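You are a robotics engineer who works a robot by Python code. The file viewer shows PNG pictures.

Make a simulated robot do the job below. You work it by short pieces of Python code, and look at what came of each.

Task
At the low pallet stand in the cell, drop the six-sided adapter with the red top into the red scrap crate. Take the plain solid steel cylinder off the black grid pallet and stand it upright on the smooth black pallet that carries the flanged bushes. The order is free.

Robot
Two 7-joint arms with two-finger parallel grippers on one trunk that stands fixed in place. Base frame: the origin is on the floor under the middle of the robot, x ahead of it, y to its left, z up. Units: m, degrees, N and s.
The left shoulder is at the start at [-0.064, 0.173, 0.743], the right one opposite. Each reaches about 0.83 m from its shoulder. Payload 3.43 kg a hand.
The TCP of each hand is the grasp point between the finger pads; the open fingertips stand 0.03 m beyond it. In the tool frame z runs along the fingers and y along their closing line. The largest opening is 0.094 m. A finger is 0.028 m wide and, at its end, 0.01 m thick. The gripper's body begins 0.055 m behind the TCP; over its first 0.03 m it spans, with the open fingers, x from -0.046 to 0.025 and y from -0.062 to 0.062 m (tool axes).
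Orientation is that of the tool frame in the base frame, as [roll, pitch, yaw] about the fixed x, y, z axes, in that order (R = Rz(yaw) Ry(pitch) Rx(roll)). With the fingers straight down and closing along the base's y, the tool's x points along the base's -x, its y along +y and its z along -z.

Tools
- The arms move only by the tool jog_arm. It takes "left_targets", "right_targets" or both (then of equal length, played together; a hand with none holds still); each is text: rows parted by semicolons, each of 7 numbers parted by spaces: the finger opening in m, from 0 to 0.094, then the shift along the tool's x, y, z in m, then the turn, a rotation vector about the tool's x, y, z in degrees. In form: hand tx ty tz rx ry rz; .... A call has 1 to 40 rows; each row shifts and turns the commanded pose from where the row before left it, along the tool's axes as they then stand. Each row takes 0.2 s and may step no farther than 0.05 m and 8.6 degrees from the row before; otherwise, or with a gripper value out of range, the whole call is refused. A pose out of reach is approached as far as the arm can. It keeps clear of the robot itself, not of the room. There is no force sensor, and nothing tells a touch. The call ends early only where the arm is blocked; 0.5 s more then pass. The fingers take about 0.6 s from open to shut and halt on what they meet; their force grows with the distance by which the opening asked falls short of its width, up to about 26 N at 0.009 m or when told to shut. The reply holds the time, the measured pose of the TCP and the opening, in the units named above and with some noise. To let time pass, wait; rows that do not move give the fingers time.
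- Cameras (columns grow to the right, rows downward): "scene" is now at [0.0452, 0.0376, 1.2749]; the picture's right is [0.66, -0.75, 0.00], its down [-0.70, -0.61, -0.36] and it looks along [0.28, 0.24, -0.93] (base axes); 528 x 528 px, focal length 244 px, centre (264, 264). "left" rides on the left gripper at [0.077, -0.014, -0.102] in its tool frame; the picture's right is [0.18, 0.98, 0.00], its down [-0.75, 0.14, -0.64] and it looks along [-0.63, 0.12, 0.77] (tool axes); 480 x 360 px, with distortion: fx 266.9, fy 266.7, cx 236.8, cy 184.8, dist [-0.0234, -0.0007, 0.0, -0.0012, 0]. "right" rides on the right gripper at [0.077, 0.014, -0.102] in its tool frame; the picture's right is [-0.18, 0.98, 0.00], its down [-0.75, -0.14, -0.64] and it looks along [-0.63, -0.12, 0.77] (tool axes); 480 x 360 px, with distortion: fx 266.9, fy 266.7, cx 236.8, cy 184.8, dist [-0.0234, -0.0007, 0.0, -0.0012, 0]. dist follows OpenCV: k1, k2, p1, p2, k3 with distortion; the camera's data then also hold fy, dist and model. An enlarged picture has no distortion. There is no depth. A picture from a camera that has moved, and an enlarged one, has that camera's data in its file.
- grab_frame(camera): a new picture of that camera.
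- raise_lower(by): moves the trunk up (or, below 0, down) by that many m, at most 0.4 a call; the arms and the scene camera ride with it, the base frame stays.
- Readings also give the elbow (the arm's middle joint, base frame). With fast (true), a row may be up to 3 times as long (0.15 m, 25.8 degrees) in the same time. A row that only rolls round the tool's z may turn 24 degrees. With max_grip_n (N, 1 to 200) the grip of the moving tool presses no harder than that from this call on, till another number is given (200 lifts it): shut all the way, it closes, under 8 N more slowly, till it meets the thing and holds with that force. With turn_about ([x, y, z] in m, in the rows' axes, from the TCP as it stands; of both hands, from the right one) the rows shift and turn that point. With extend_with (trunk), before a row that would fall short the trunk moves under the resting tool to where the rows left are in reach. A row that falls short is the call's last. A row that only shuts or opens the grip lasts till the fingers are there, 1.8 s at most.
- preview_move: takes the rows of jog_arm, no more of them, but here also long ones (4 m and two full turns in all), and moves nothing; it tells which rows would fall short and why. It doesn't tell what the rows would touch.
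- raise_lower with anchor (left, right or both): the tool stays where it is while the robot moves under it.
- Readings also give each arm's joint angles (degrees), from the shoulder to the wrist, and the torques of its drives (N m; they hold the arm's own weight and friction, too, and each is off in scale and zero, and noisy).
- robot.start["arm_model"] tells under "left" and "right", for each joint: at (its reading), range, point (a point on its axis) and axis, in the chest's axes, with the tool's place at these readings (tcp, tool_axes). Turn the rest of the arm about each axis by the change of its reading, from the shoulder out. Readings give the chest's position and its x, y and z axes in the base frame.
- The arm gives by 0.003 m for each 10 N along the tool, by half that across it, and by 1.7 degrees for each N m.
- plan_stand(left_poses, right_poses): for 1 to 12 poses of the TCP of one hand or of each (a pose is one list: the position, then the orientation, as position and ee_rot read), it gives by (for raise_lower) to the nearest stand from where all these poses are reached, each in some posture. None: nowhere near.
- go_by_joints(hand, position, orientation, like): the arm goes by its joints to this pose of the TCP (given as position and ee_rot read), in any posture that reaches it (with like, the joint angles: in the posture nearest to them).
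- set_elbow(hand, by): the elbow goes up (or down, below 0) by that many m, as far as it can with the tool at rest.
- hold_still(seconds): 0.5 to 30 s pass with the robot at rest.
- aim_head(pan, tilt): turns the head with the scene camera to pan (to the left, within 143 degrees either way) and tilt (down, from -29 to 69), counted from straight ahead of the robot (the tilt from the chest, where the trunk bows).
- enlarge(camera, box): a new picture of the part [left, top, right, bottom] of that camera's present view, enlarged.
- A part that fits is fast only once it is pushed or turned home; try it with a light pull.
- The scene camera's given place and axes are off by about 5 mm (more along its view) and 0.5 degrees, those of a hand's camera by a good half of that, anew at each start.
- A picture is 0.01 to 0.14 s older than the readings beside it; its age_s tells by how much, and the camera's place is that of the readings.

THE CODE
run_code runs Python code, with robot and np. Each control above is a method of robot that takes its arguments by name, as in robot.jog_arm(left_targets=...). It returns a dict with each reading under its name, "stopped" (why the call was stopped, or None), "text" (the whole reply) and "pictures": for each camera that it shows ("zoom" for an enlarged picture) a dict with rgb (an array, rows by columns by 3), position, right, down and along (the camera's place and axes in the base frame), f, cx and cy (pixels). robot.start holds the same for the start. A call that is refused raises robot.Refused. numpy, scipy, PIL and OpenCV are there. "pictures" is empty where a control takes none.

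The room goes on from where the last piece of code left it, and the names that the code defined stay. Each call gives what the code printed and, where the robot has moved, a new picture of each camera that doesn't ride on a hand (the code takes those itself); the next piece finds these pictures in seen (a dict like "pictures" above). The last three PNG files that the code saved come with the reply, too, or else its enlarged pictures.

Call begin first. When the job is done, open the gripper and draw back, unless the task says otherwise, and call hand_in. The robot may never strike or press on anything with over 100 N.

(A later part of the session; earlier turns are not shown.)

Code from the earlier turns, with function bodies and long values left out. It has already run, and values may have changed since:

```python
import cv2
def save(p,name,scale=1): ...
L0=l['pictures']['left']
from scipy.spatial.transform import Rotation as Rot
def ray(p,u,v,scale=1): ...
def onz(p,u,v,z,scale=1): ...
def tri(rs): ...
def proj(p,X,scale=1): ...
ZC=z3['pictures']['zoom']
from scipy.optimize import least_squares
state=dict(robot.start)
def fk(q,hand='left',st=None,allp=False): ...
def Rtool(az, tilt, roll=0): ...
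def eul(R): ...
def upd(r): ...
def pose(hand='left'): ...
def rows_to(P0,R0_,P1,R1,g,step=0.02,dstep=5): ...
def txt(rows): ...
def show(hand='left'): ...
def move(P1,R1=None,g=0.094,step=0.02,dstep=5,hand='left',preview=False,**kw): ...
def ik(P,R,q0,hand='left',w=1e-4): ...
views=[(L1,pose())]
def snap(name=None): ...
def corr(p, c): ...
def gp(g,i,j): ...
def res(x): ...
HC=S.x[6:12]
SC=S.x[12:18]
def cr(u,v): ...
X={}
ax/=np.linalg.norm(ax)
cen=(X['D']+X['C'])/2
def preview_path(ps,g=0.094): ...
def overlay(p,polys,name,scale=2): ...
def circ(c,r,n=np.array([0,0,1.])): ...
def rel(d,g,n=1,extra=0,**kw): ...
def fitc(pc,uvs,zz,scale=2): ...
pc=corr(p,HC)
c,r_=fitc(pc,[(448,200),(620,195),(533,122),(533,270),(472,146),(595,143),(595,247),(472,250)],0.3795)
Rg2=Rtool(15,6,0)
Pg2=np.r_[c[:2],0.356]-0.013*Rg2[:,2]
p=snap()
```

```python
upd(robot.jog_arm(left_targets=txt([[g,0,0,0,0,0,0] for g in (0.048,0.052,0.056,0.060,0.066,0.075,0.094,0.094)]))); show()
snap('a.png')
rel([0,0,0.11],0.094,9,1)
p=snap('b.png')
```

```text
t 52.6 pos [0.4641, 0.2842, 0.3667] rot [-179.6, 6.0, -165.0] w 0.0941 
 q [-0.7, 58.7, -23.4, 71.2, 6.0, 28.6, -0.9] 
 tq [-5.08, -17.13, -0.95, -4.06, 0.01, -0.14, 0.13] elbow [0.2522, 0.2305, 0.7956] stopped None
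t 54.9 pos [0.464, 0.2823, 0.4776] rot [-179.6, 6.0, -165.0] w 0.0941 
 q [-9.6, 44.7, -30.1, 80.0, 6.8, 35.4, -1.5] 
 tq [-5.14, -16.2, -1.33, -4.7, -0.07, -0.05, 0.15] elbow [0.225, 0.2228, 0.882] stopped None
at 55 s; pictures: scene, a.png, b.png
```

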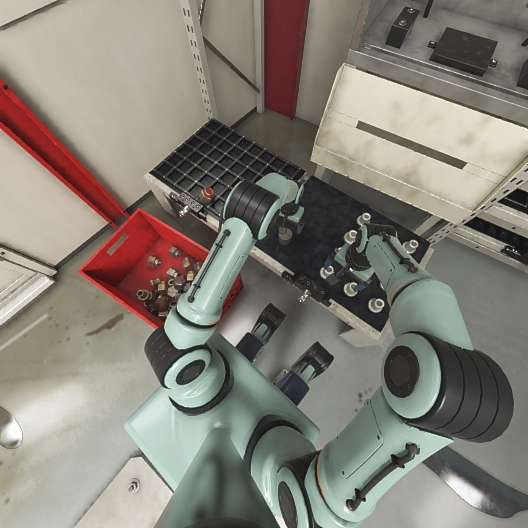

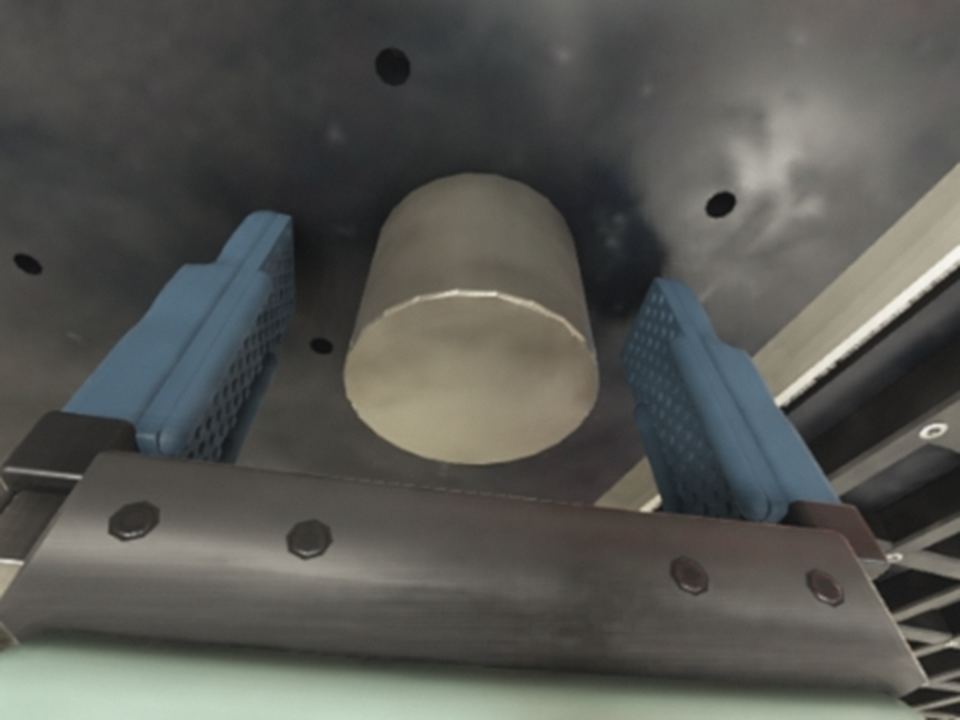

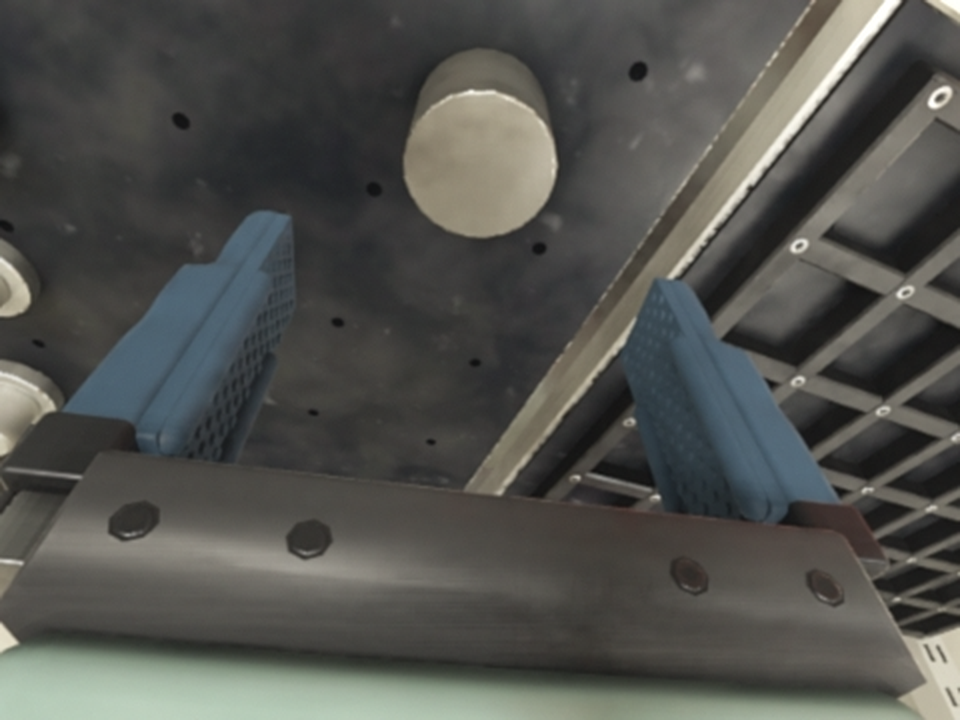

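```python
# fit a hex prism to the measured corners
def hexpts(x):
    c=x[:3]; R=Rot.from_rotvec(x[3:6]).as_matrix(); r=x[6]; L=x[7]
    top=[c+r*(np.cos(np.radians(60*k))*R[:,0]+np.sin(np.radians(60*k))*R[:,1]) for k in range(6)]
    return top,[t-L*R[:,2] for t in top],R
u=ax; e0=X['D']-cen; e0-=u*(e0@u); e0/=np.linalg.norm(e0)
x0=np.r_[cen,Rot.from_matrix(np.array([e0,np.cross(u,e0),u]).T).as_rotvec(),0.031,0.034]
def rh(x):
    t,b,R=hexpts(x)
    m={'D':t[0],'A':t[5],'B':t[4],'C':t[3],'Bb':b[4],'Cb':b[3]}
    out=[m[k]-X[k] for k in m]; d=np.array([0.4026,0.669,0.3932])-x[:3]; out.append(d-R[:,2]*(d@R[:,2]))
    return np.concatenate(out)
HS=least_squares(rh,x0); HX=HS.x; print(HX,np.abs(HS.fun).max())
top,bot,RH=hexpts(HX); U=RH[:,2]; Vv=(top[0]-top[5]); Vv/=np.linalg.norm(Vv); N2=np.cross(U,Vv); print(U,Vv,N2)
def adp_grasp(alpha,ua=-0.0133,va=0.0):
    z=-np.sin(np.radians(alpha))*U+np.cos(np.radians(alpha))*Vv; y=N2; x=np.cross(y,z)
    R=np.array([x,y,z]).T
    apex=HX[:3]+ua*U+va*Vv
    return apex-0.014*x-0.03*z,R
for al in (20,25,30,35,40,45):
    Pa,Ra=adp_grasp(al); q,e,a=ik(Pa,Ra,[45,62,0,48,5,5,-11]); print(al,Pa,Ra[:,2],np.round(q),round(e,4))
    preview_path([([0.38,0.55,0.48],Rtool(30,30)),(Pa-0.06*Ra[:,2],Ra),(Pa,Ra),(Pa+[0,0,0.05],Ra)])
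```

```text
[ 0.3957  0.6744  0.3792  0.1639  0.5563 -0.8817  0.0311  0.0343] 0.0009561778000600207
[ 0.3929 -0.3584  0.8469] [ 0.918   0.2062 -0.3386] [-0.0533  0.9105  0.4101]
20 [0.3781 0.6659 0.3957] [ 0.7283  0.3164 -0.6079] [ 52.  58.  -2.  64. -61. -29.   7.] 0.0
12 every row is in reach
25 [0.3809 0.6657 0.3966] [ 0.666   0.3384 -0.6648] [ 55.  57.   6.  64. -65. -19.   5.] 0.0
12 every row is in reach
30 [0.3837 0.6655 0.3973] [ 0.5986  0.3578 -0.7167] [ 65.  59.  30.  63. -34.  -3. -42.] 0.0
12 every row is in reach
35 [0.3865 0.6655 0.3978] [ 0.5267  0.3745 -0.7631] [ 42.  56. -14.  61. -81. -15.  38.] 0.0
12 every row is in reach
40 [0.3894 0.6655 0.3981] [ 0.4507  0.3884 -0.8038] [ 51.  57.  10.  58. -18.   6. -41.] 0.0
12 every row is in reach
45 [0.3923 0.6657 0.3981] [ 0.3713  0.3993 -0.8383] [ 46.  57.   1.  54. -14.  12. -39.] 0.0
12 every row is in reach
at 55 s; pictures: scene
```

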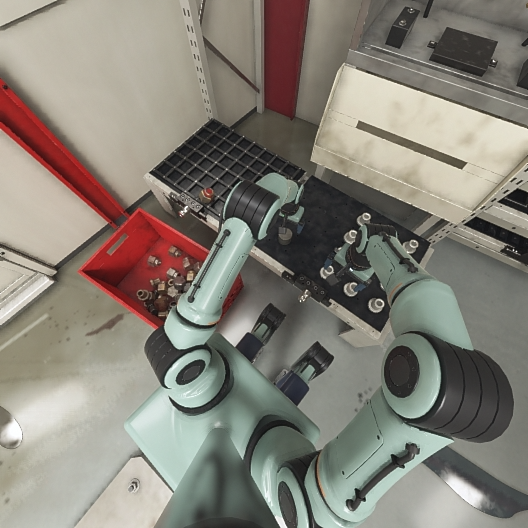

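```python
pc=corr(views[-1][0],HC); P,R=pose()
def ontool(pc,P,R,u,v,y,scale=2):
    o,d=ray(pc,u,v,scale); o=R.T@(o-P); d=R.T@d; return o+d*(y-o[1])/d[1]
for uv in [(655,279),(622,357),(672,342)]: print(ontool(pc,P,R,*uv,0.047))
for uv in [(292,218),(296,310),(268,272)]: print(ontool(pc,P,R,*uv,-0.047))
for al in (45,50,55,60,65):
    Pa,Ra=adp_grasp(al,-0.011,0.007); q,e,a=ik(Pa,Ra,[45,62,0,48,5,5,-11]); print(al,Pa,Ra[:,2],np.round(q),round(e,4))
    preview_path([([0.38,0.55,0.48],Rtool(30,30)),(Pa-0.06*Ra[:,2],Ra),(Pa,Ra),(Pa+[0,0,0.05],Ra)])
Pa,Ra=adp_grasp(50,-0.011,0.007)
move([0.40,0.52,0.48],Rtool(25,20),step=0.02)
move(Pa-0.065*Ra[:,2],Ra,step=0.015); upd(robot.hold_still(seconds=0.5)); show()
p=snap()
overlay(corr(p,HC),[(top,(0,255,0)),(bot,(0,255,255))],'a.png')
Z4=robot.enlarge(camera='left',box=[150,50,330,185])['pictures']['zoom']; save(Z4,'b.png',2)
```

```text
[0.0163 0.047  0.0189]
[-0.0084  0.047   0.0173]
[ 0.0121  0.047  -0.0024]
[ 0.0102 -0.047   0.0306]
[-0.0195 -0.047   0.0318]
[ 0.0066 -0.047   0.0089]
45 [0.3996 0.6663 0.3977] [ 0.3713  0.3993 -0.8383] [ 45.  59.   1.  51. -14.  13. -39.] 0.0
12 every row is in reach
50 [0.4025 0.6666 0.3975] [ 0.2891  0.4071 -0.8664] [ 41.  61.  -6.  45. -12.  21. -35.] 0.0
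12 every row is in reach
55 [0.4053 0.6669 0.3971] [ 0.2047  0.4119 -0.8879] [ 39.  65. -10.  35. -12.  31. -33.] 0.0
12 every row is in reach
60 [0.4081 0.6674 0.3964] [ 0.1188  0.4135 -0.9027] [ 39.  75. -13.  13. -10.  46. -32.] 0.0007
12 left hand would fall short: row 11 (row 11: the arm is stretched; short by 0.005 m and 0.0 degrees; another posture of the arm reaches the last pose; with extend_with the robot looks for a place from which the rows are in reach)
65 [0.4108 0.6679 0.3956] [ 0.0319  0.412  -0.9106] [ 38.  76. -15.  13. -13.  47. -29.] 0.0046
12 left hand would fall short: row 10, 11, 12 (row 10: the arm is stretched; short by 0.006 m and 0.0 degrees; no clear posture reaches the last pose from here; it does with the tool turned by [22.0, -19.0, -8.0] degrees about the base axes; with extend_with the robot looks for a place from which the rows are in reach)
t 57.9 pos [0.4017, 0.5179, 0.4813] rot [179.6, 20.2, -155.4] w 0.0941 
 q [25.7, 36.2, -14.3, 81.8, 14.5, 20.5, -25.8] 
 tq [-1.7, -17.66, -0.49, -4.46, 0.12, -0.49, 0.08] elbow [0.1673, 0.3519, 0.8806] stopped None
t 60.2 pos [0.3832, 0.642, 0.4522] rot [155.1, 16.5, 176.3] w 0.0941 
 q [33.9, 47.0, -15.7, 66.1, 1.5, 14.8, -43.2] 
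 tq [-1.4, -18.52, -1.46, -5.37, -0.09, -0.68, 0.1] elbow [0.1711, 0.3825, 0.8208] stopped None
t 60.7 pos [0.3833, 0.6419, 0.4524] rot [155.1, 16.5, 176.3] w 0.0941 
 q [33.8, 47.0, -15.8, 66.2, 1.6, 14.7, -43.1] 
 tq [-1.64, -19.3, -1.61, -5.01, -0.03, -0.61, 0.15] elbow [0.1731, 0.3839, 0.8184] stopped None
at 61 s; pictures: scene, a.png, b.png
```

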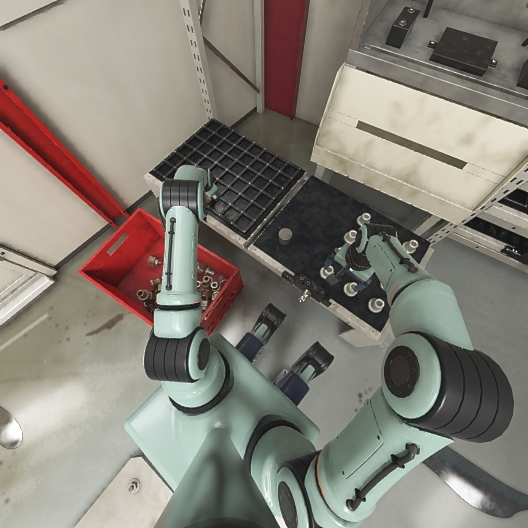

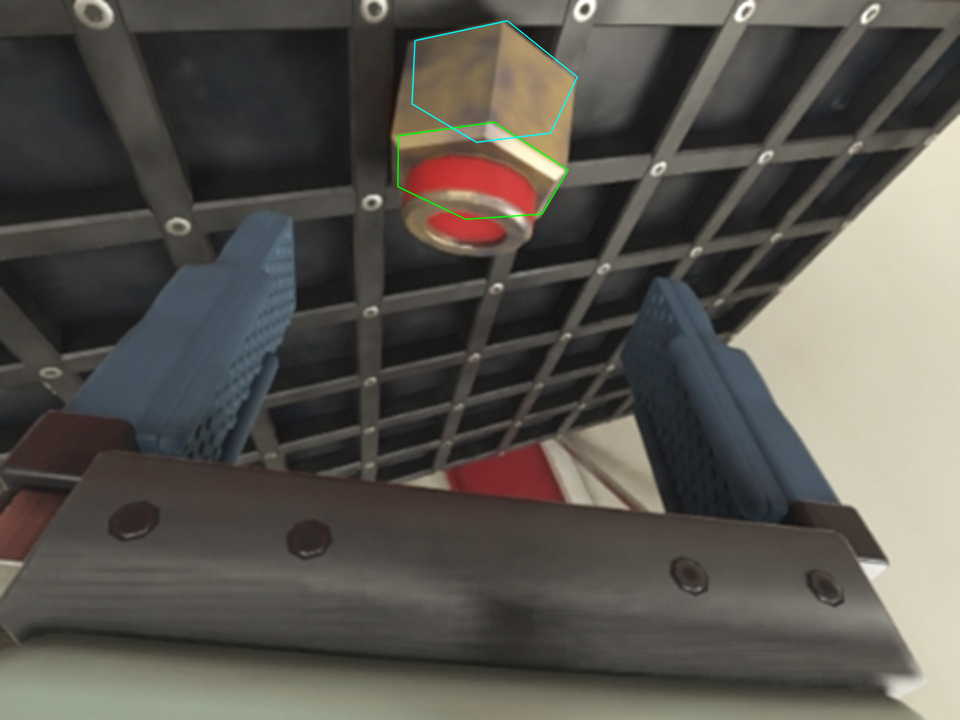

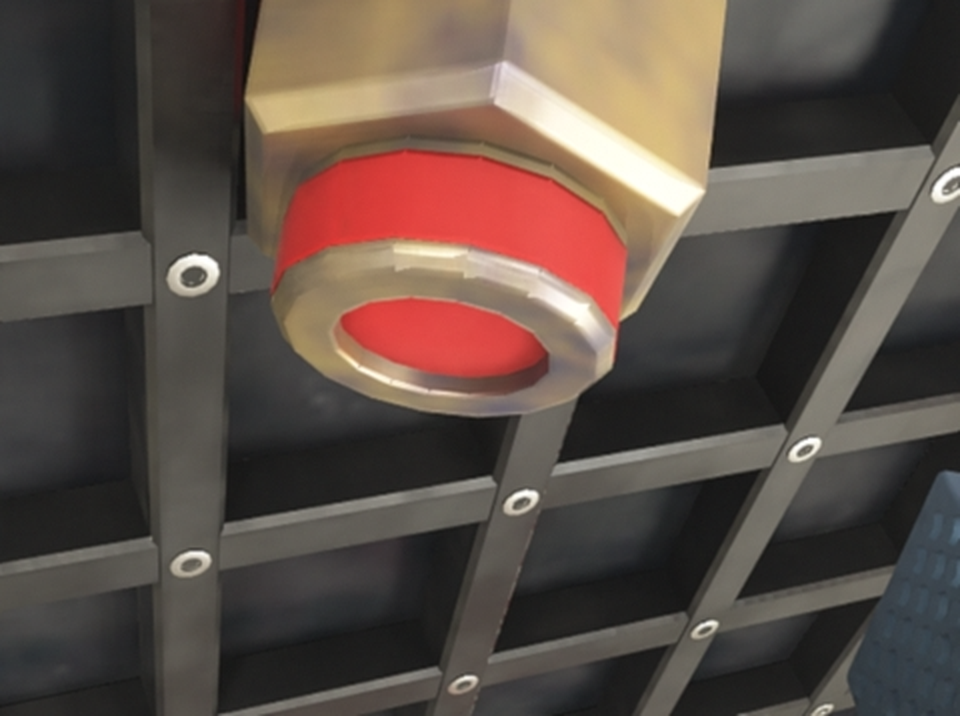

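```python
pc=corr(p,HC); P,R=pose()
def tray(u,v,m=1):
    o,d=ray(pc,u,v,2); o=R.T@(o-P); d=R.T@d; o[1]*=m; d[1]*=m; return o,d
print(tri([tray(655,279),tray(292,216,-1)]),tri([tray(622,357),tray(296,310,-1)]))
print('y of A, C in the tool frame',[ (R.T@(top[k]-P))[1] for k in (5,3)])
Pa,Ra=adp_grasp(51,-0.0176,-0.011); print(Pa,Ra)
def fing(P,R,w,s):
    return np.array([P+R@np.array([x,s*(w/2+t),0.03]) for x,t in ((0.014,0),(-0.014,0),(-0.014,0.01),(0.014,0.01))])
print(fing(Pa,Ra,0.054,-1)); print(fing(Pa,Ra,0.066,-1)); print(fing(Pa,Ra,0.066,1))
move(Pa-0.035*Ra[:,2]+0.002*Ra[:,1],Ra,g=0.068,step=0.008); upd(robot.hold_still(seconds=0.5)); show()
p=snap(); P,R=pose()
overlay(corr(p,HC),[(top,(0,255,0)),(fing(P,R,0.068,-1),(255,255,0)),(fing(P,R,0.068,1),(255,255,0))],'a.png')
```

```text
(array([0.0121, 0.0484, 0.0275]), [0.0002, 0.0002]) (array([-0.012 ,  0.0466,  0.0219]), [0.0002, 0.0002])
y of A, C in the tool frame [np.float64(-0.02752323869410642), np.float64(0.02639278005395681)]
[0.3839 0.6653 0.3979] [[-0.9607 -0.0533  0.2724]
 [ 0.0653  0.9105  0.4083]
 [-0.2698  0.4101 -0.8712]]
[[0.3801 0.6539 0.357 ]
 [0.407  0.652  0.3645]
 [0.4075 0.6429 0.3604]
 [0.3806 0.6448 0.3529]]
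[[0.3804 0.6484 0.3545]
 [0.4073 0.6466 0.362 ]
 [0.4078 0.6375 0.3579]
 [0.3809 0.6393 0.3504]]
[[0.3769 0.7085 0.3816]
 [0.4038 0.7067 0.3891]
 [0.4032 0.7158 0.3932]
 [0.3763 0.7176 0.3857]]
t 62.0 pos [0.3731, 0.6528, 0.4284] rot [154.7, 15.5, 176.0] w 0.068 
 q [36.1, 50.6, -15.1, 62.8, 1.3, 14.7, -44.0] 
 tq [-1.31, -19.16, -1.54, -5.0, -0.04, -0.7, 0.11] elbow [0.1694, 0.3917, 0.8009] stopped None
t 62.5 pos [0.3729, 0.6527, 0.4281] rot [154.7, 15.5, 176.0] w 0.068 
 q [36.1, 50.6, -15.1, 62.9, 1.3, 14.6, -44.0] 
 tq [-1.41, -19.36, -1.56, -5.09, -0.04, -0.6, 0.13] elbow [0.1694, 0.3917, 0.8009] stopped None
at 62 s; pictures: scene, a.png
```

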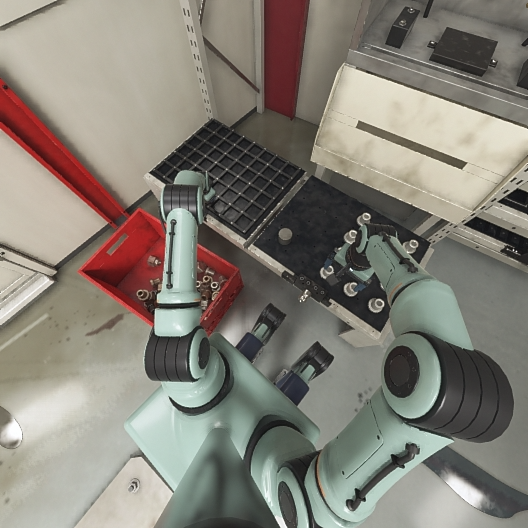

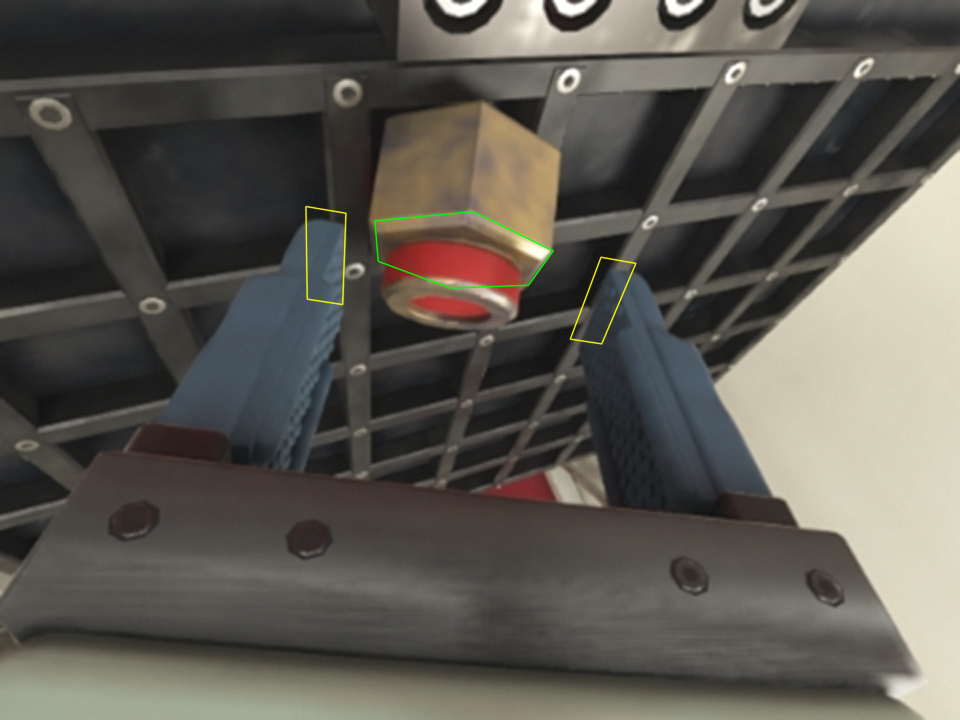

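```python
def trel(d,g,n=1,extra=1,**kw):
    t=np.array(d,float)/n
    r=upd(robot.jog_arm(left_targets=txt([[g,*t,0,0,0]]*n+[[g,0,0,0,0,0,0]]*extra),**kw))
    P,R=pose(); print('pos',P,'err(tool)',Ra.T@(P-Pa),'w',state['left_gripper_width'],'tq',state['left_joint torques'],r['stopped']); return r
trel([0,0.0005,0.024],0.068,6)
snap('a.png')
for i in range(6):
    trel([0,0,0.0025],0.068,1,2)
    if state['left_joint torques'][1]>-18.0: break
p=snap(); P,R=pose()
overlay(corr(p,HC),[(top,(0,255,0)),(fing(P,R,0.068,-1),(255,255,0)),(fing(P,R,0.068,1),(255,255,0))],'a.png')
Z5=robot.enlarge(camera='left',box=[130,70,330,220])['pictures']['zoom']; save(Z5,'b.png',2)
print(fing(P,R,0.068,-1))
```

```text
pos [0.379  0.6641 0.4098] err(tool) [ 0.0014  0.0041 -0.0122] w 0.068 tq [-1.06, -19.24, -1.44, -5.59, -0.03, -0.62, 0.13] None
pos [0.3806 0.6643 0.4078] err(tool) [ 0.0005  0.0033 -0.0099] w 0.068 tq [-1.32, -19.25, -1.5, -5.41, -0.05, -0.59, 0.13] None
pos [0.3823 0.6654 0.4039] err(tool) [-0.      0.0026 -0.0056] w 0.068 tq [-1.23, -19.21, -1.58, -5.55, -0.05, -0.61, 0.15] None
pos [0.3814 0.6673 0.4017] err(tool) [ 0.0015  0.0035 -0.0031] w 0.068 tq [-1.25, -19.79, -1.37, -5.33, -0.05, -0.61, 0.1] None
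pos [0.3815 0.6678 0.3986] err(tool) [ 0.0023  0.0027 -0.0002] w 0.068 tq [-1.28, -19.4, -1.45, -5.23, -0.06, -0.69, 0.13] None
pos [0.3831 0.6679 0.3972] err(tool) [0.0012 0.0021 0.0015] w 0.068 tq [-1.06, -19.28, -1.45, -5.61, -0.04, -0.52, 0.13] None
pos [0.3834 0.6687 0.3974] err(tool) [0.0009 0.0029 0.0017] w 0.068 tq [-1.27, -19.94, -1.47, -5.19, -0.06, -0.64, 0.1] None
[[0.3798 0.651  0.3535]
 [0.4067 0.6491 0.361 ]
 [0.4073 0.6401 0.3569]
 [0.3804 0.6419 0.3494]]
at 68 s; pictures: scene, a.png, b.png
```

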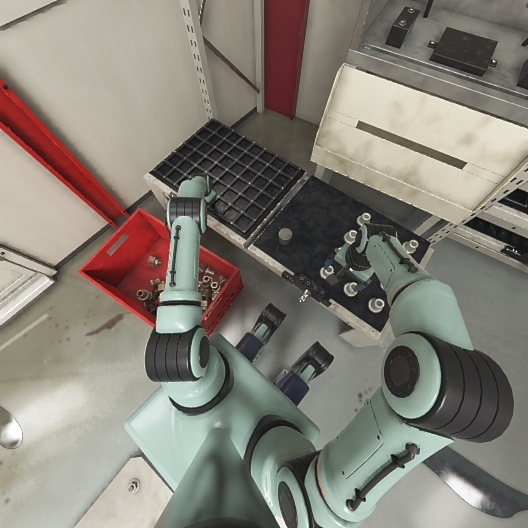

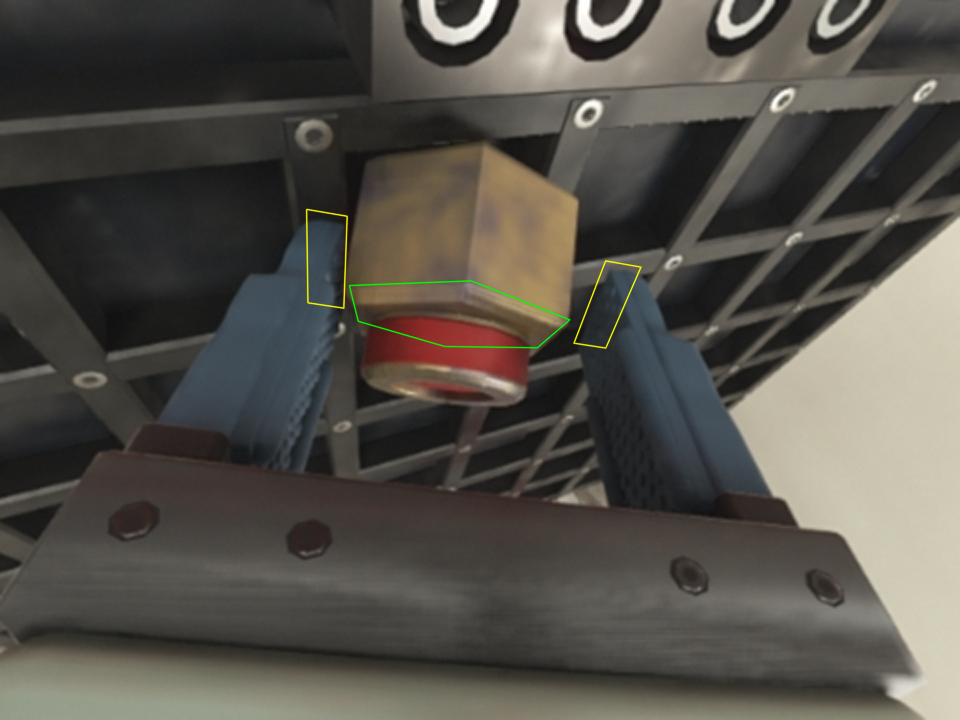

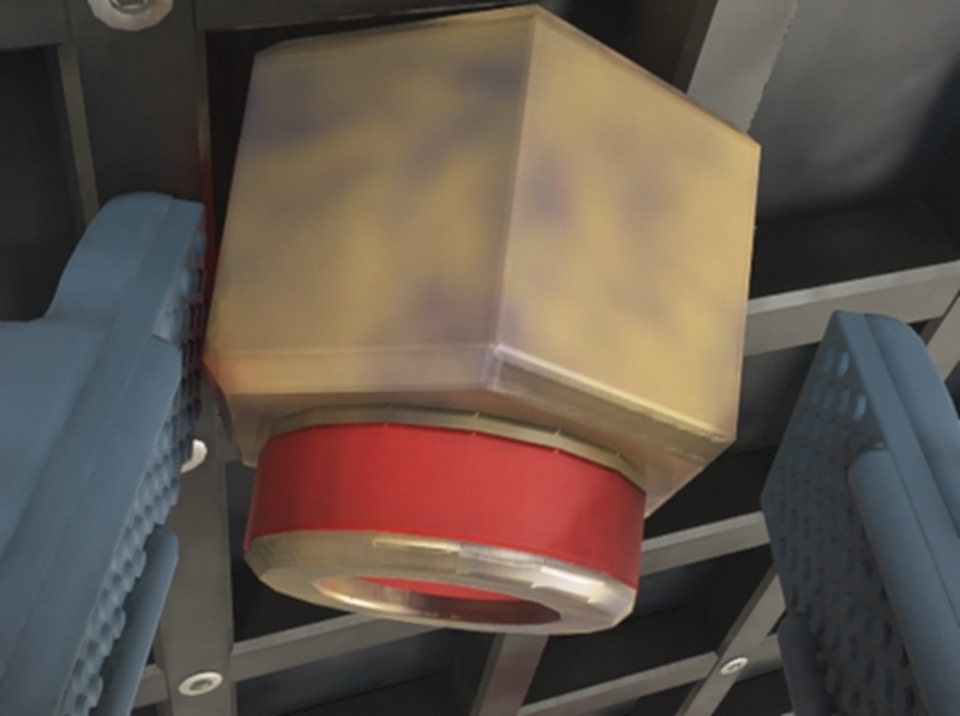

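```python
trel([-0.002,0,0.001],0.068,1,2)
for i in range(4):
    if state['left_joint torques'][1]>-18.3: break
    trel([0,0,0.0015],0.068,1,2)
p=snap(); P,R=pose()
Z5=robot.enlarge(camera='left',box=[130,70,330,220])['pictures']['zoom']; save(Z5,'b.png',2)
print(fing(P,R,0.068,-1))
```

```text
pos [0.3855 0.6704 0.3949] err(tool) [-0.0004  0.0033  0.0052] w 0.068 tq [-1.14, -19.26, -1.49, -5.5, -0.06, -0.63, 0.13] None
pos [0.3861 0.6705 0.3944] err(tool) [-0.0008  0.0032  0.0058] w 0.068 tq [-1.0, -18.64, -1.25, -5.6, -0.02, -0.69, 0.11] None
pos [0.3862 0.6706 0.3943] err(tool) [-0.0009  0.0032  0.006 ] w 0.0679 tq [-1.21, -17.71, -0.94, -5.38, 0.01, -0.73, 0.1] None
[[0.3826 0.6527 0.3505]
 [0.4095 0.6509 0.358 ]
 [0.4101 0.6418 0.3539]
 [0.3831 0.6435 0.3464]]
at 70 s; pictures: scene, b.png
```

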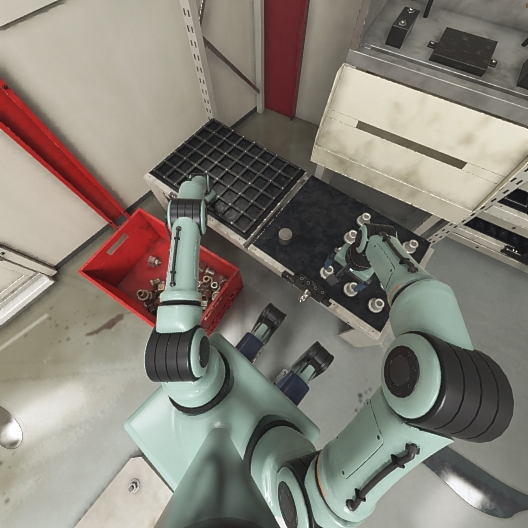

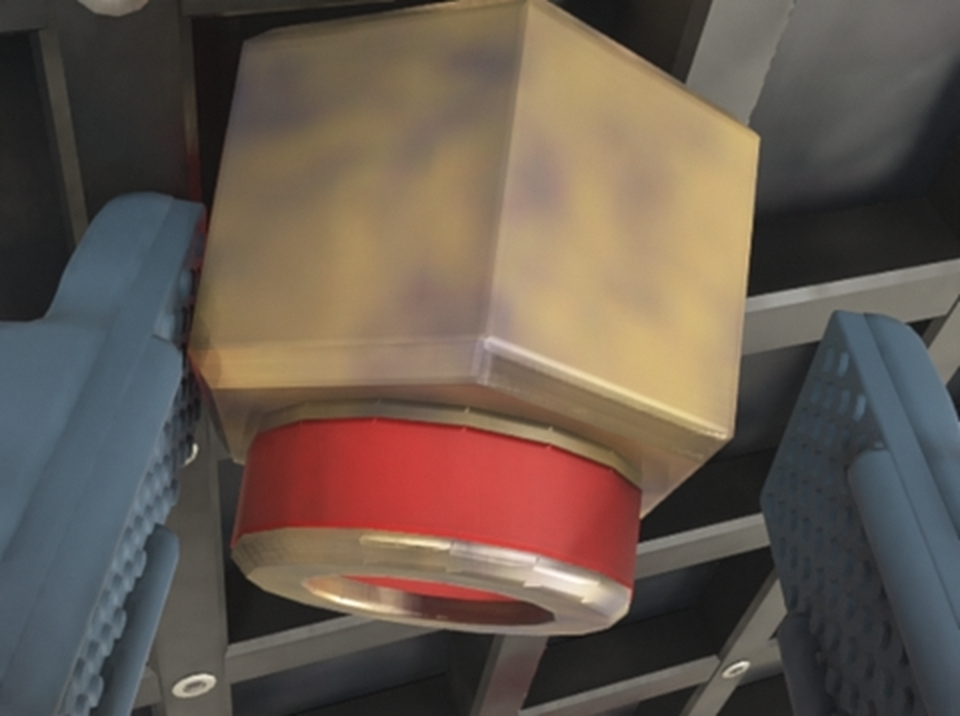

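```python
upd(robot.jog_arm(left_targets=txt([[0.062,0,-0.001,-0.001,0,0,0],[0.056,0,-0.002,0,0,0,0],[0.05,0,-0.0005,0,0,0,0],[0,0,0,0,0,0,0],[0,0,0,0,0,0,0],[0,0,0,0,0,0,0]]))); show()
def zoomL(name,box=[130,60,330,210]):
    z=robot.enlarge(camera='left',box=box)['pictures']['zoom']; save(z,name,2); return z
A0=zoomL('a.png')
Pag,Rag=pose()
rel([0.001,-0.001,0.010],0.0,5,2)
A1=zoomL('b.png')
```

```text
t 72.0 pos [0.3854, 0.6662, 0.393] rot [154.7, 15.6, 175.9] w 0.0555 
 q [38.6, 60.3, -13.8, 48.4, 1.6, 19.1, -43.9] 
 tq [-1.02, -18.06, -1.58, -4.68, -0.08, -0.37, 0.11] elbow [0.1701, 0.3966, 0.7459] stopped None
t 73.6 pos [0.3871, 0.6662, 0.4022] rot [155.0, 15.5, 176.0] w 0.0555 
 q [38.1, 58.5, -14.0, 50.2, 1.4, 19.4, -43.8] 
 tq [-1.89, -25.23, -1.78, -8.19, -0.16, -1.44, 0.09] elbow [0.1703, 0.3983, 0.7524] stopped None
at 74 s; pictures: scene, a.png, b.png
```

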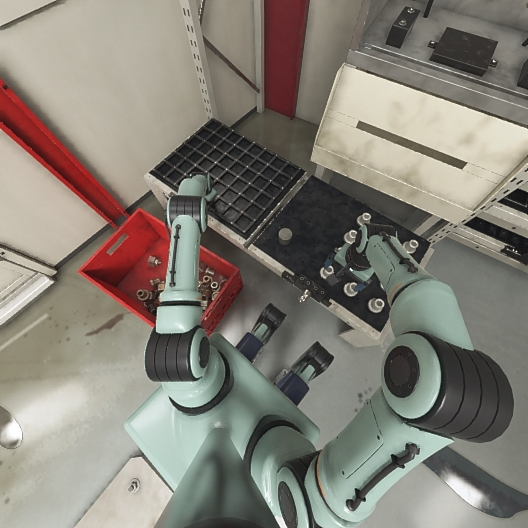

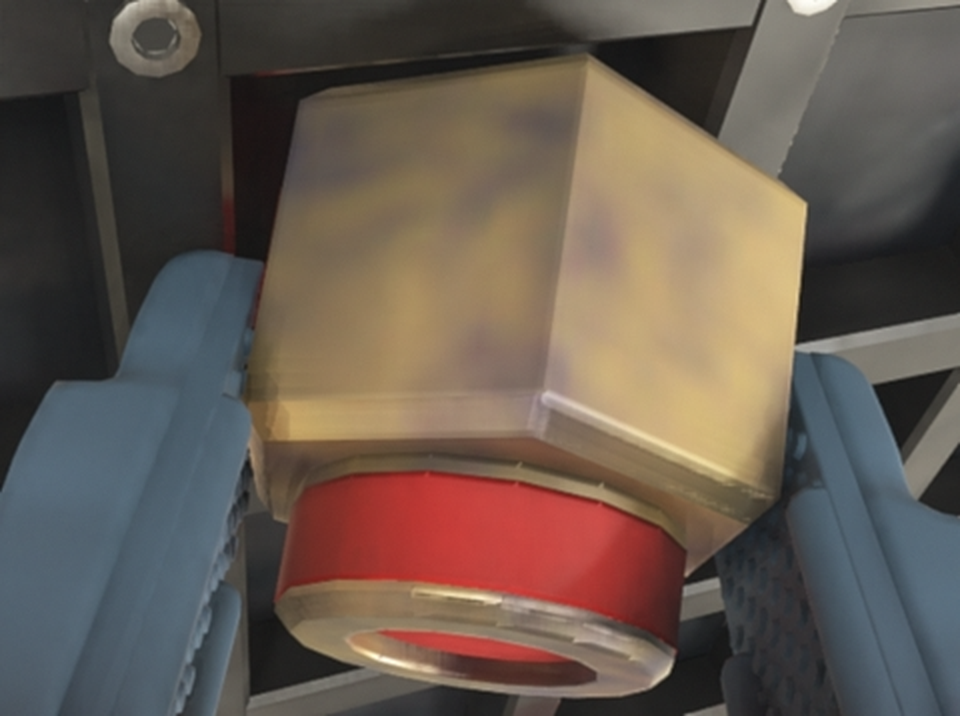

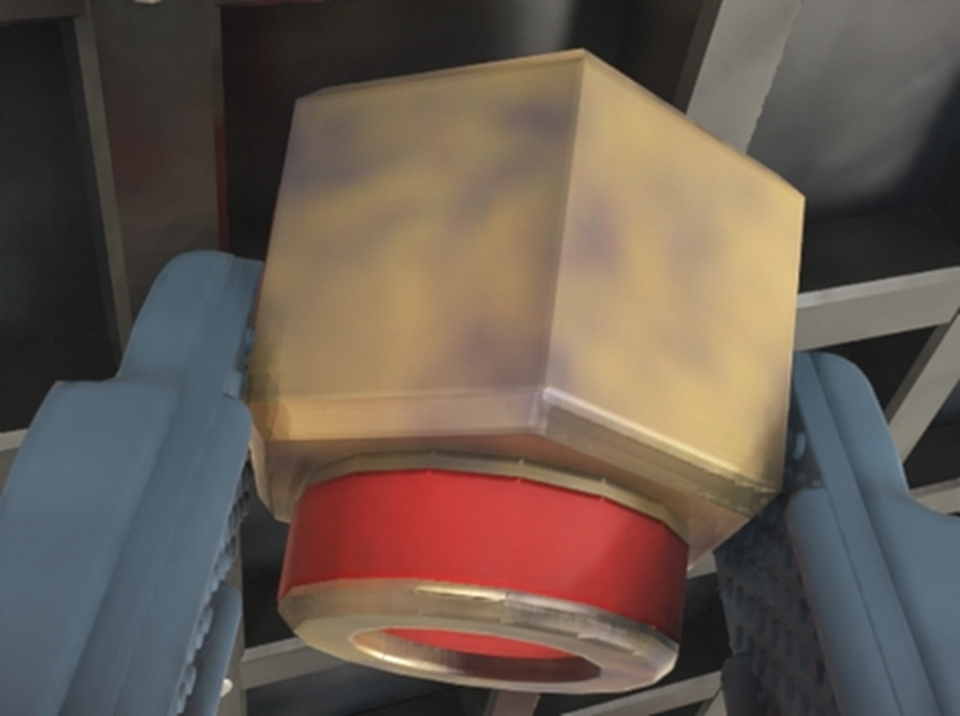

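```python
def shift(a,b):
    ga=cv2.cvtColor(a['rgb'].astype(np.uint8),cv2.COLOR_RGB2LAB)[...,1].astype(np.float32); gb=cv2.cvtColor(b['rgb'].astype(np.uint8),cv2.COLOR_RGB2LAB)[...,1].astype(np.float32)
    out=[]
    for g in (ga,gb):
        m=g[200:350,130:350]>160; ys,xs=np.nonzero(m); out.append((xs.mean(),ys.mean(),len(xs)) if len(xs) else (0,0,0))
    return np.round(np.array(out[1])-np.array(out[0]),1)
rel([0,0,-0.003],0.0,2,1)
upd(robot.hold_still(seconds=5)); A2=zoomL('a.png'); print('after hold',shift(A1,A2))
for F in (20,16):
    upd(robot.jog_arm(left_targets=txt([[0,0,0,0,0,0,0]]*6),max_grip_n=F)); A3=zoomL('b.png'); print(F,shift(A1,A3),state['left_gripper_width'],state['left_joint torques'])
    if abs(shift(A1,A3)[1])>3: break
upd(robot.jog_arm(left_targets=txt([[0,0,0,0,0,0,0]]*4),max_grip_n=200)); show()
A4=zoomL('b.png'); print(shift(A1,A4))
```

```text
t 75.2 pos [0.3892, 0.6668, 0.4001] rot [154.8, 15.8, 176.0] w 0.0555 
 q [38.1, 58.9, -13.9, 49.7, 1.5, 19.2, -43.7] 
 tq [-1.4, -24.92, -1.82, -8.79, -0.13, -1.46, 0.08] elbow [0.1726, 0.3974, 0.7493] stopped None
after hold [  1.   0. -60.]
20 [   1.5   -0.1 -213. ] 0.0555 [-1.7, -25.24, -1.93, -8.41, -0.13, -1.53, 0.1]
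16 [   1.9   -0.9 -117. ] 0.0555 [-1.62, -25.3, -2.01, -8.33, -0.14, -1.53, 0.1]
t 83.7 pos [0.388, 0.6667, 0.4013] rot [154.7, 15.6, 175.9] w 0.0554 
 q [38.1, 59.0, -14.1, 49.4, 1.4, 19.4, -43.6] 
 tq [-1.45, -24.81, -1.76, -8.68, -0.12, -1.45, 0.08] elbow [0.1694, 0.3982, 0.75] stopped None
[  1.1  -1.  -78. ]
at 84 s; pictures: scene, a.png, b.png
```

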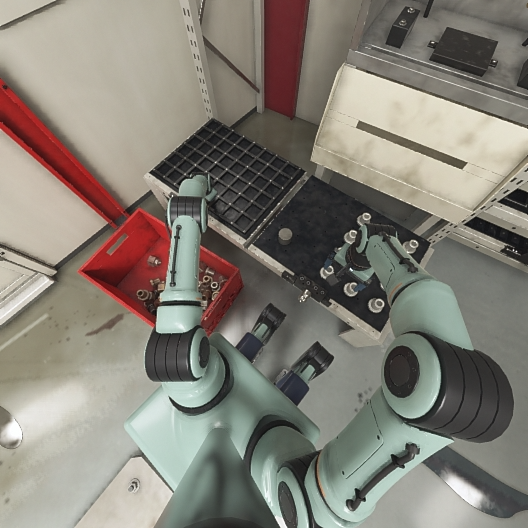

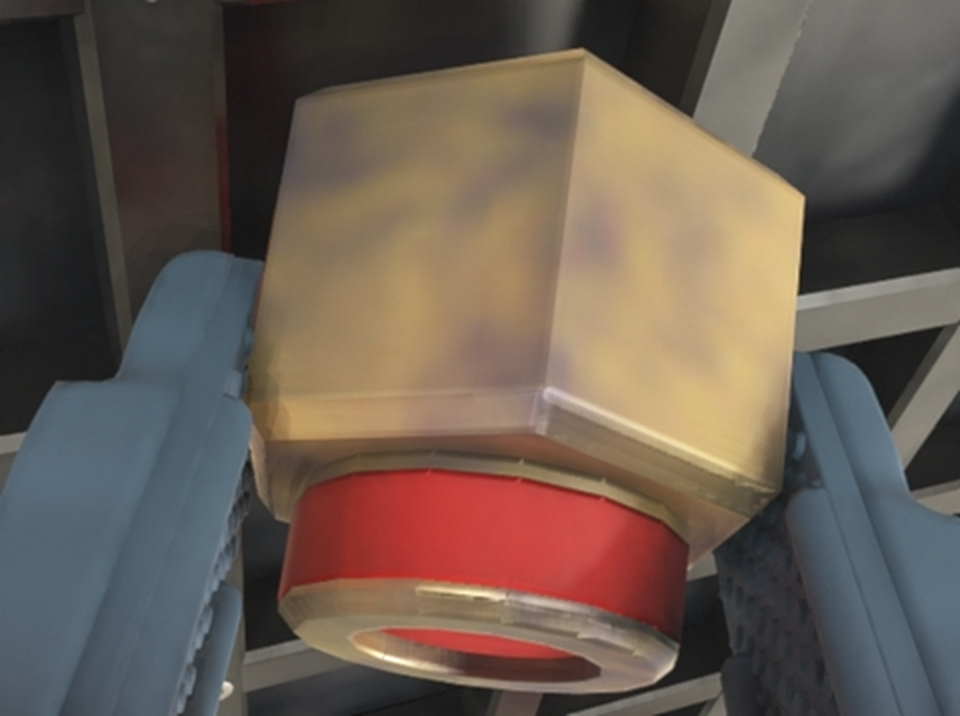

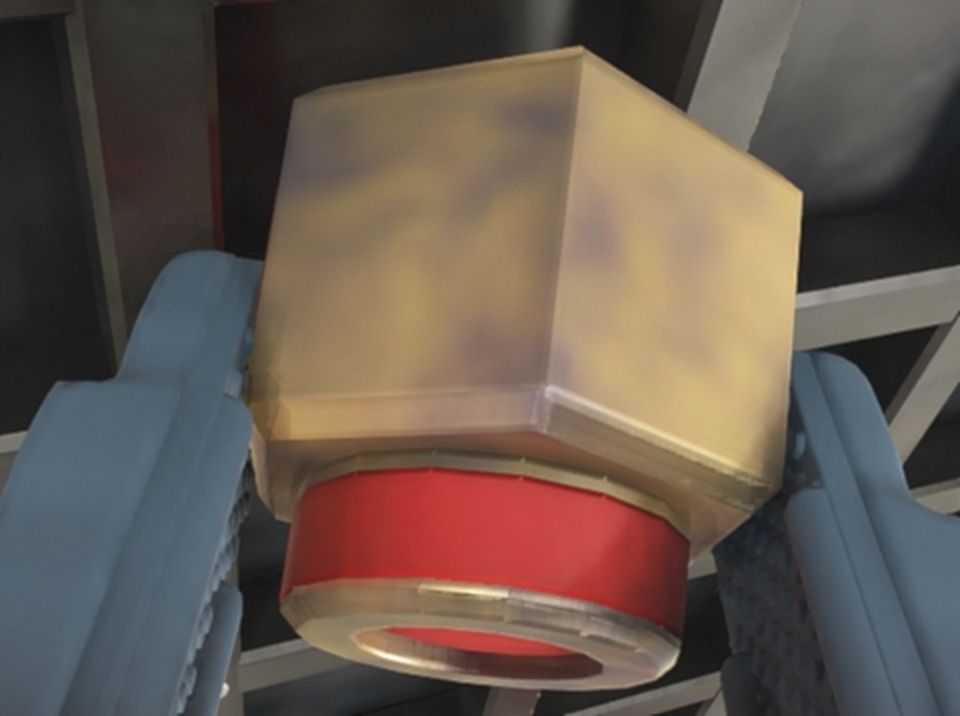

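```python
rel([0,0,0.05],0.0,14,1)
A5=zoomL('b.png'); print(shift(A1,A5))
ZK=robot.enlarge(camera='scene',box=[70,180,260,370])['pictures']['zoom']; save(ZK,'a.png',2)
L0c=corr(L0,HC); ZCc=corr(ZC,SC)
for nm,a,b in [('rim far',(905,305),(192,78)),('rim near',(228,283),(468,247)),('part1',(675,150),(291,198)),('part2',(757,50),(231,225)),('part3',(580,138),(329,231)),('part4',(625,42),(286,260)),('floor corner',(775,180),(252,158))]:
    print(nm,tri([ray(L0c,*a,2),ray(ZCc,*b)]))
```

```text
t 86.9 pos [0.3872, 0.6661, 0.4501] rot [154.7, 15.6, 175.9] w 0.0554 
 q [36.9, 51.2, -14.3, 56.1, 0.7, 20.5, -44.0] 
 tq [-2.08, -25.34, -2.17, -8.47, -0.17, -1.43, 0.16] elbow [0.1686, 0.3921, 0.793] stopped None
[    8.9    -0.9 -1311. ]
rim far (array([0.1552, 0.9294, 0.2877]), [0.0004, 0.0004])
rim near (array([0.2411, 0.3549, 0.2895]), [0.0018, 0.0018])
part1 (array([0.1361, 0.7892, 0.0184]), [0.0006, 0.0006])
part2 (array([0.018 , 0.8246, 0.0356]), [0.0001, 0.0001])
part3 (array([0.1373, 0.666 , 0.0419]), [0.0007, 0.0007])
part4 (array([0.0396, 0.6852, 0.0371]), [0.0018, 0.0018])
floor corner (array([0.145 , 0.9256, 0.0161]), [0.0029, 0.0029])
at 87 s; pictures: scene, b.png, a.png
```

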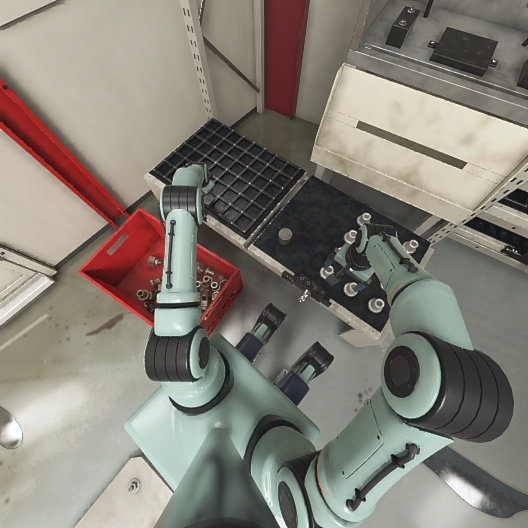

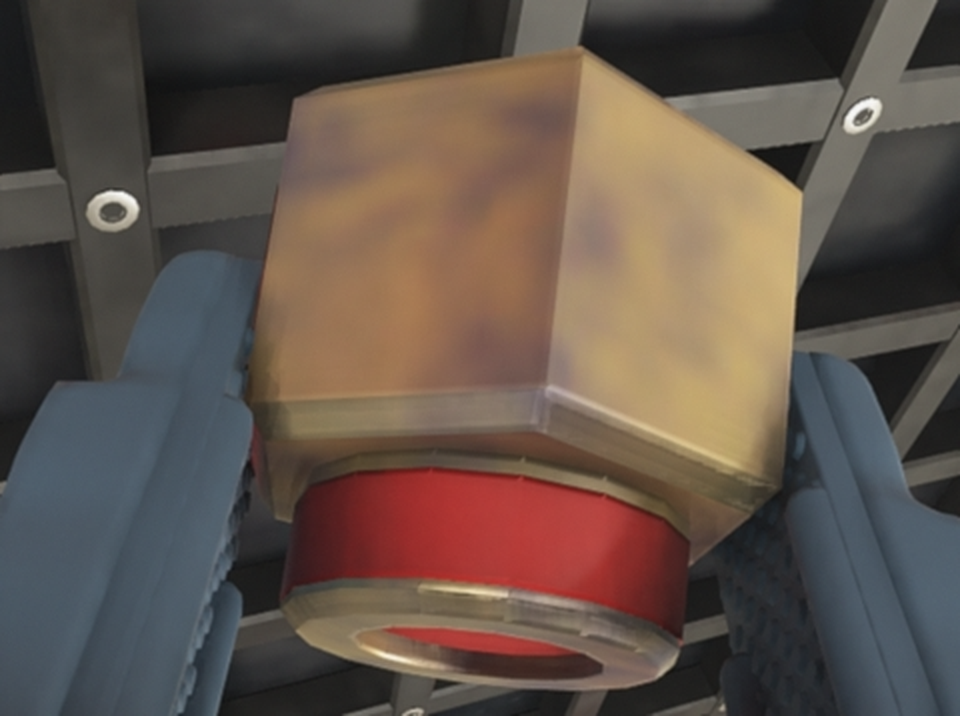

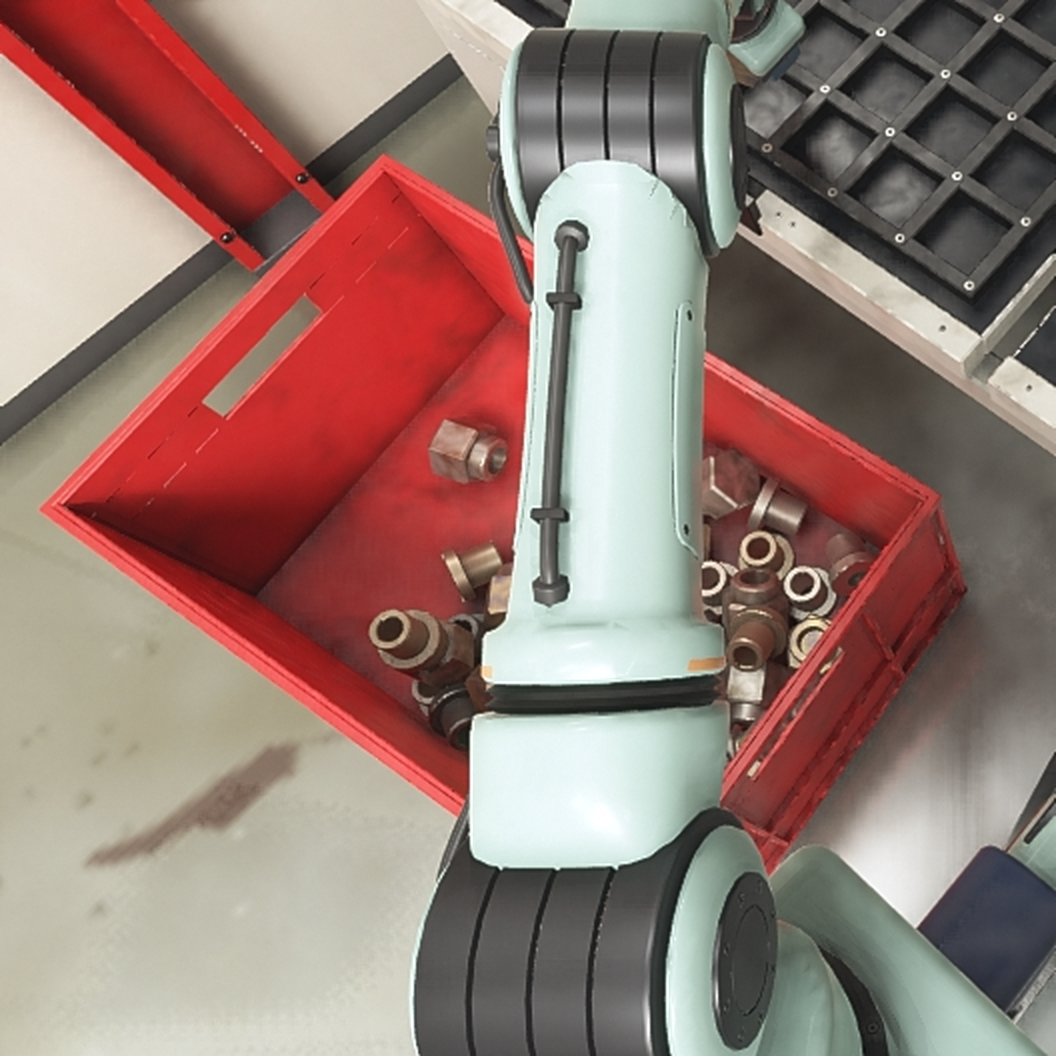

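```python
ZKc=corr(ZK,SC)
for nm,uv,z in [('rim',(385,155),.288),('rim',(40,510),.288),('rim',(938,495),.288),('floor',(258,594),.015),('floor',(505,315),.015),('free',(360,550),.015),('hex',(460,452),.04),('bush',(470,570),.03),('bush2',(405,640),.07)]:
    print(nm,onz(ZKc,*uv,z,2))
SH=np.array([-0.064,0.173])
def arc(P0,R0_,P1,yaw,n):
    a0=np.arctan2(*(P0[:2]-SH)[::-1]); a1=np.arctan2(*(P1[:2]-SH)[::-1]); r0=np.linalg.norm(P0[:2]-SH); r1=np.linalg.norm(P1[:2]-SH)
    w=np.minimum(np.minimum(np.arange(1,n+1),np.arange(n,0,-1)),6).astype(float); s=np.cumsum(w)/w.sum()
    return [(np.r_[SH+(r0+(r1-r0)*t)*np.array([np.cos(a0+(a1-a0)*t),np.sin(a0+(a1-a0)*t)]),P0[2]+(P1[2]-P0[2])*t],Rot.from_euler('z',yaw*t,degrees=True).as_matrix()@R0_) for t in s]
def rows_of(ps,g):
    P0,R0_=pose(); rows=[]
    for P1,R1 in ps:
        rows.append([g,*(R0_.T@(P1-P0)),*np.degrees(Rot.from_matrix(R0_.T@R1).as_rotvec())]); P0,R0_=P1,R1
    return rows
P,R=pose()
path=arc(P,R,np.array([0.03,0.77,0.45]),36,40)
q=state['left_joint angles']
for Pi,Ri in path[::6]+path[-1:]:
    q,e,a=ik(Pi,Ri,q); print(Pi,np.round(q),round(e,4))
print(robot.preview_move(left_targets=txt(rows_of(path,0)))['text'])
Rd=Rot.from_euler('z',46,degrees=True).as_matrix()@R
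for z in (0.30,0.26,0.22,0.18):
    Pd=np.array([-0.08,0.765,z]); q,e,a=ik(Pd,Rd,q); print(z,np.round(q),round(e,4),'cam',Pd+Rd@[0.077,-0.014,-0.102],'adapter',Pd+Rd@[0,0,0.033])
```

```text
rim [0.1566 0.9292 0.288 ]
rim [-0.2245  0.8722  0.288 ]
rim [0.2434 0.3554 0.288 ]
floor [-0.209   0.8696  0.015 ]
floor [0.1455 0.9236 0.015 ]
free [-0.1161  0.831   0.015 ]
hex [0.0155 0.8222 0.04  ]
bush [-0.0571  0.7256  0.03  ]
bush2 [-0.1359  0.6961  0.07  ]
[0.3856 0.6671 0.4501] [ 37.  51. -14.  57.   1.  20. -44.] 0.0
[0.3438 0.6921 0.4501] [ 41.  49. -13.  61.   2.  18. -45.] 0.0
[0.2839 0.7211 0.4501] [ 47.  47. -12.  65.   4.  15. -45.] 0.0
[0.2224 0.7433 0.4501] [ 54.  45. -10.  70.   6.  13. -46.] 0.0
[0.1599 0.7589 0.45  ] [ 60.  43.  -7.  74.   7.  11. -47.] 0.0
[0.0973 0.7678 0.45  ] [ 67.  42.  -5.  77.   9.   9. -48.] 0.0
[0.0403 0.7701 0.45  ] [ 74.  42.  -2.  81.  10.   7. -48.] 0.0
[0.03 0.77 0.45] [ 75.  41.  -1.  81.  10.   6. -48.] 0.0
every row is in reach
0.3 [ 84.  66.   2.  66.  11.  -1. -47.] 0.0 cam [-0.1149  0.6581  0.3623] adapter [-0.0834  0.7809  0.2713]
0.26 [ 82.  73.   1.  57.  12.   0. -46.] 0.0 cam [-0.1149  0.6581  0.3223] adapter [-0.0834  0.7809  0.2313]
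0.22 [ 81.  83.  -2.  44.  13.   4. -44.] 0.0 cam [-0.1149  0.6581  0.2823] adapter [-0.0834  0.7809  0.1913]
0.18 [ 80. 101.  -9.  13.  10.  17. -35.] 0.0006 cam [-0.1149  0.6581  0.2423] adapter [-0.0834  0.7809  0.1513]
at 87 s; pictures: scene
```

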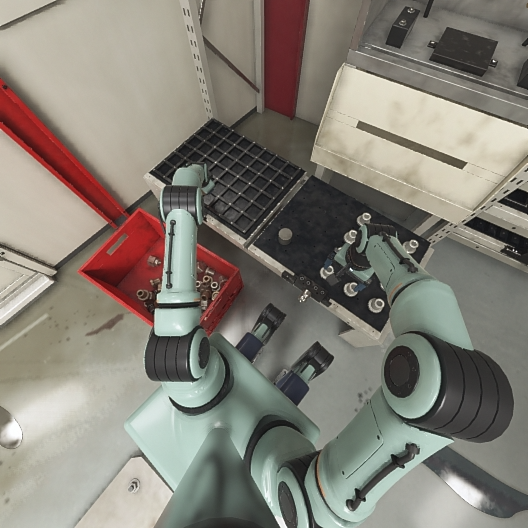

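```python
upd(robot.jog_arm(left_targets=txt(rows_of(path,0)))); show()
A6=zoomL('a.png'); snap('b.png')
```

```text
t 95.4 pos [0.0306, 0.772, 0.4488] rot [154.7, 15.7, -147.8] w 0.0554 
 q [75.1, 41.9, -1.5, 80.4, 8.7, 6.8, -46.6] 
 tq [3.23, -23.16, -3.1, -7.31, 0.01, -1.47, 0.15] elbow [0.0237, 0.4663, 0.8491] stopped None
at 95 s; pictures: scene, a.png, b.png
```

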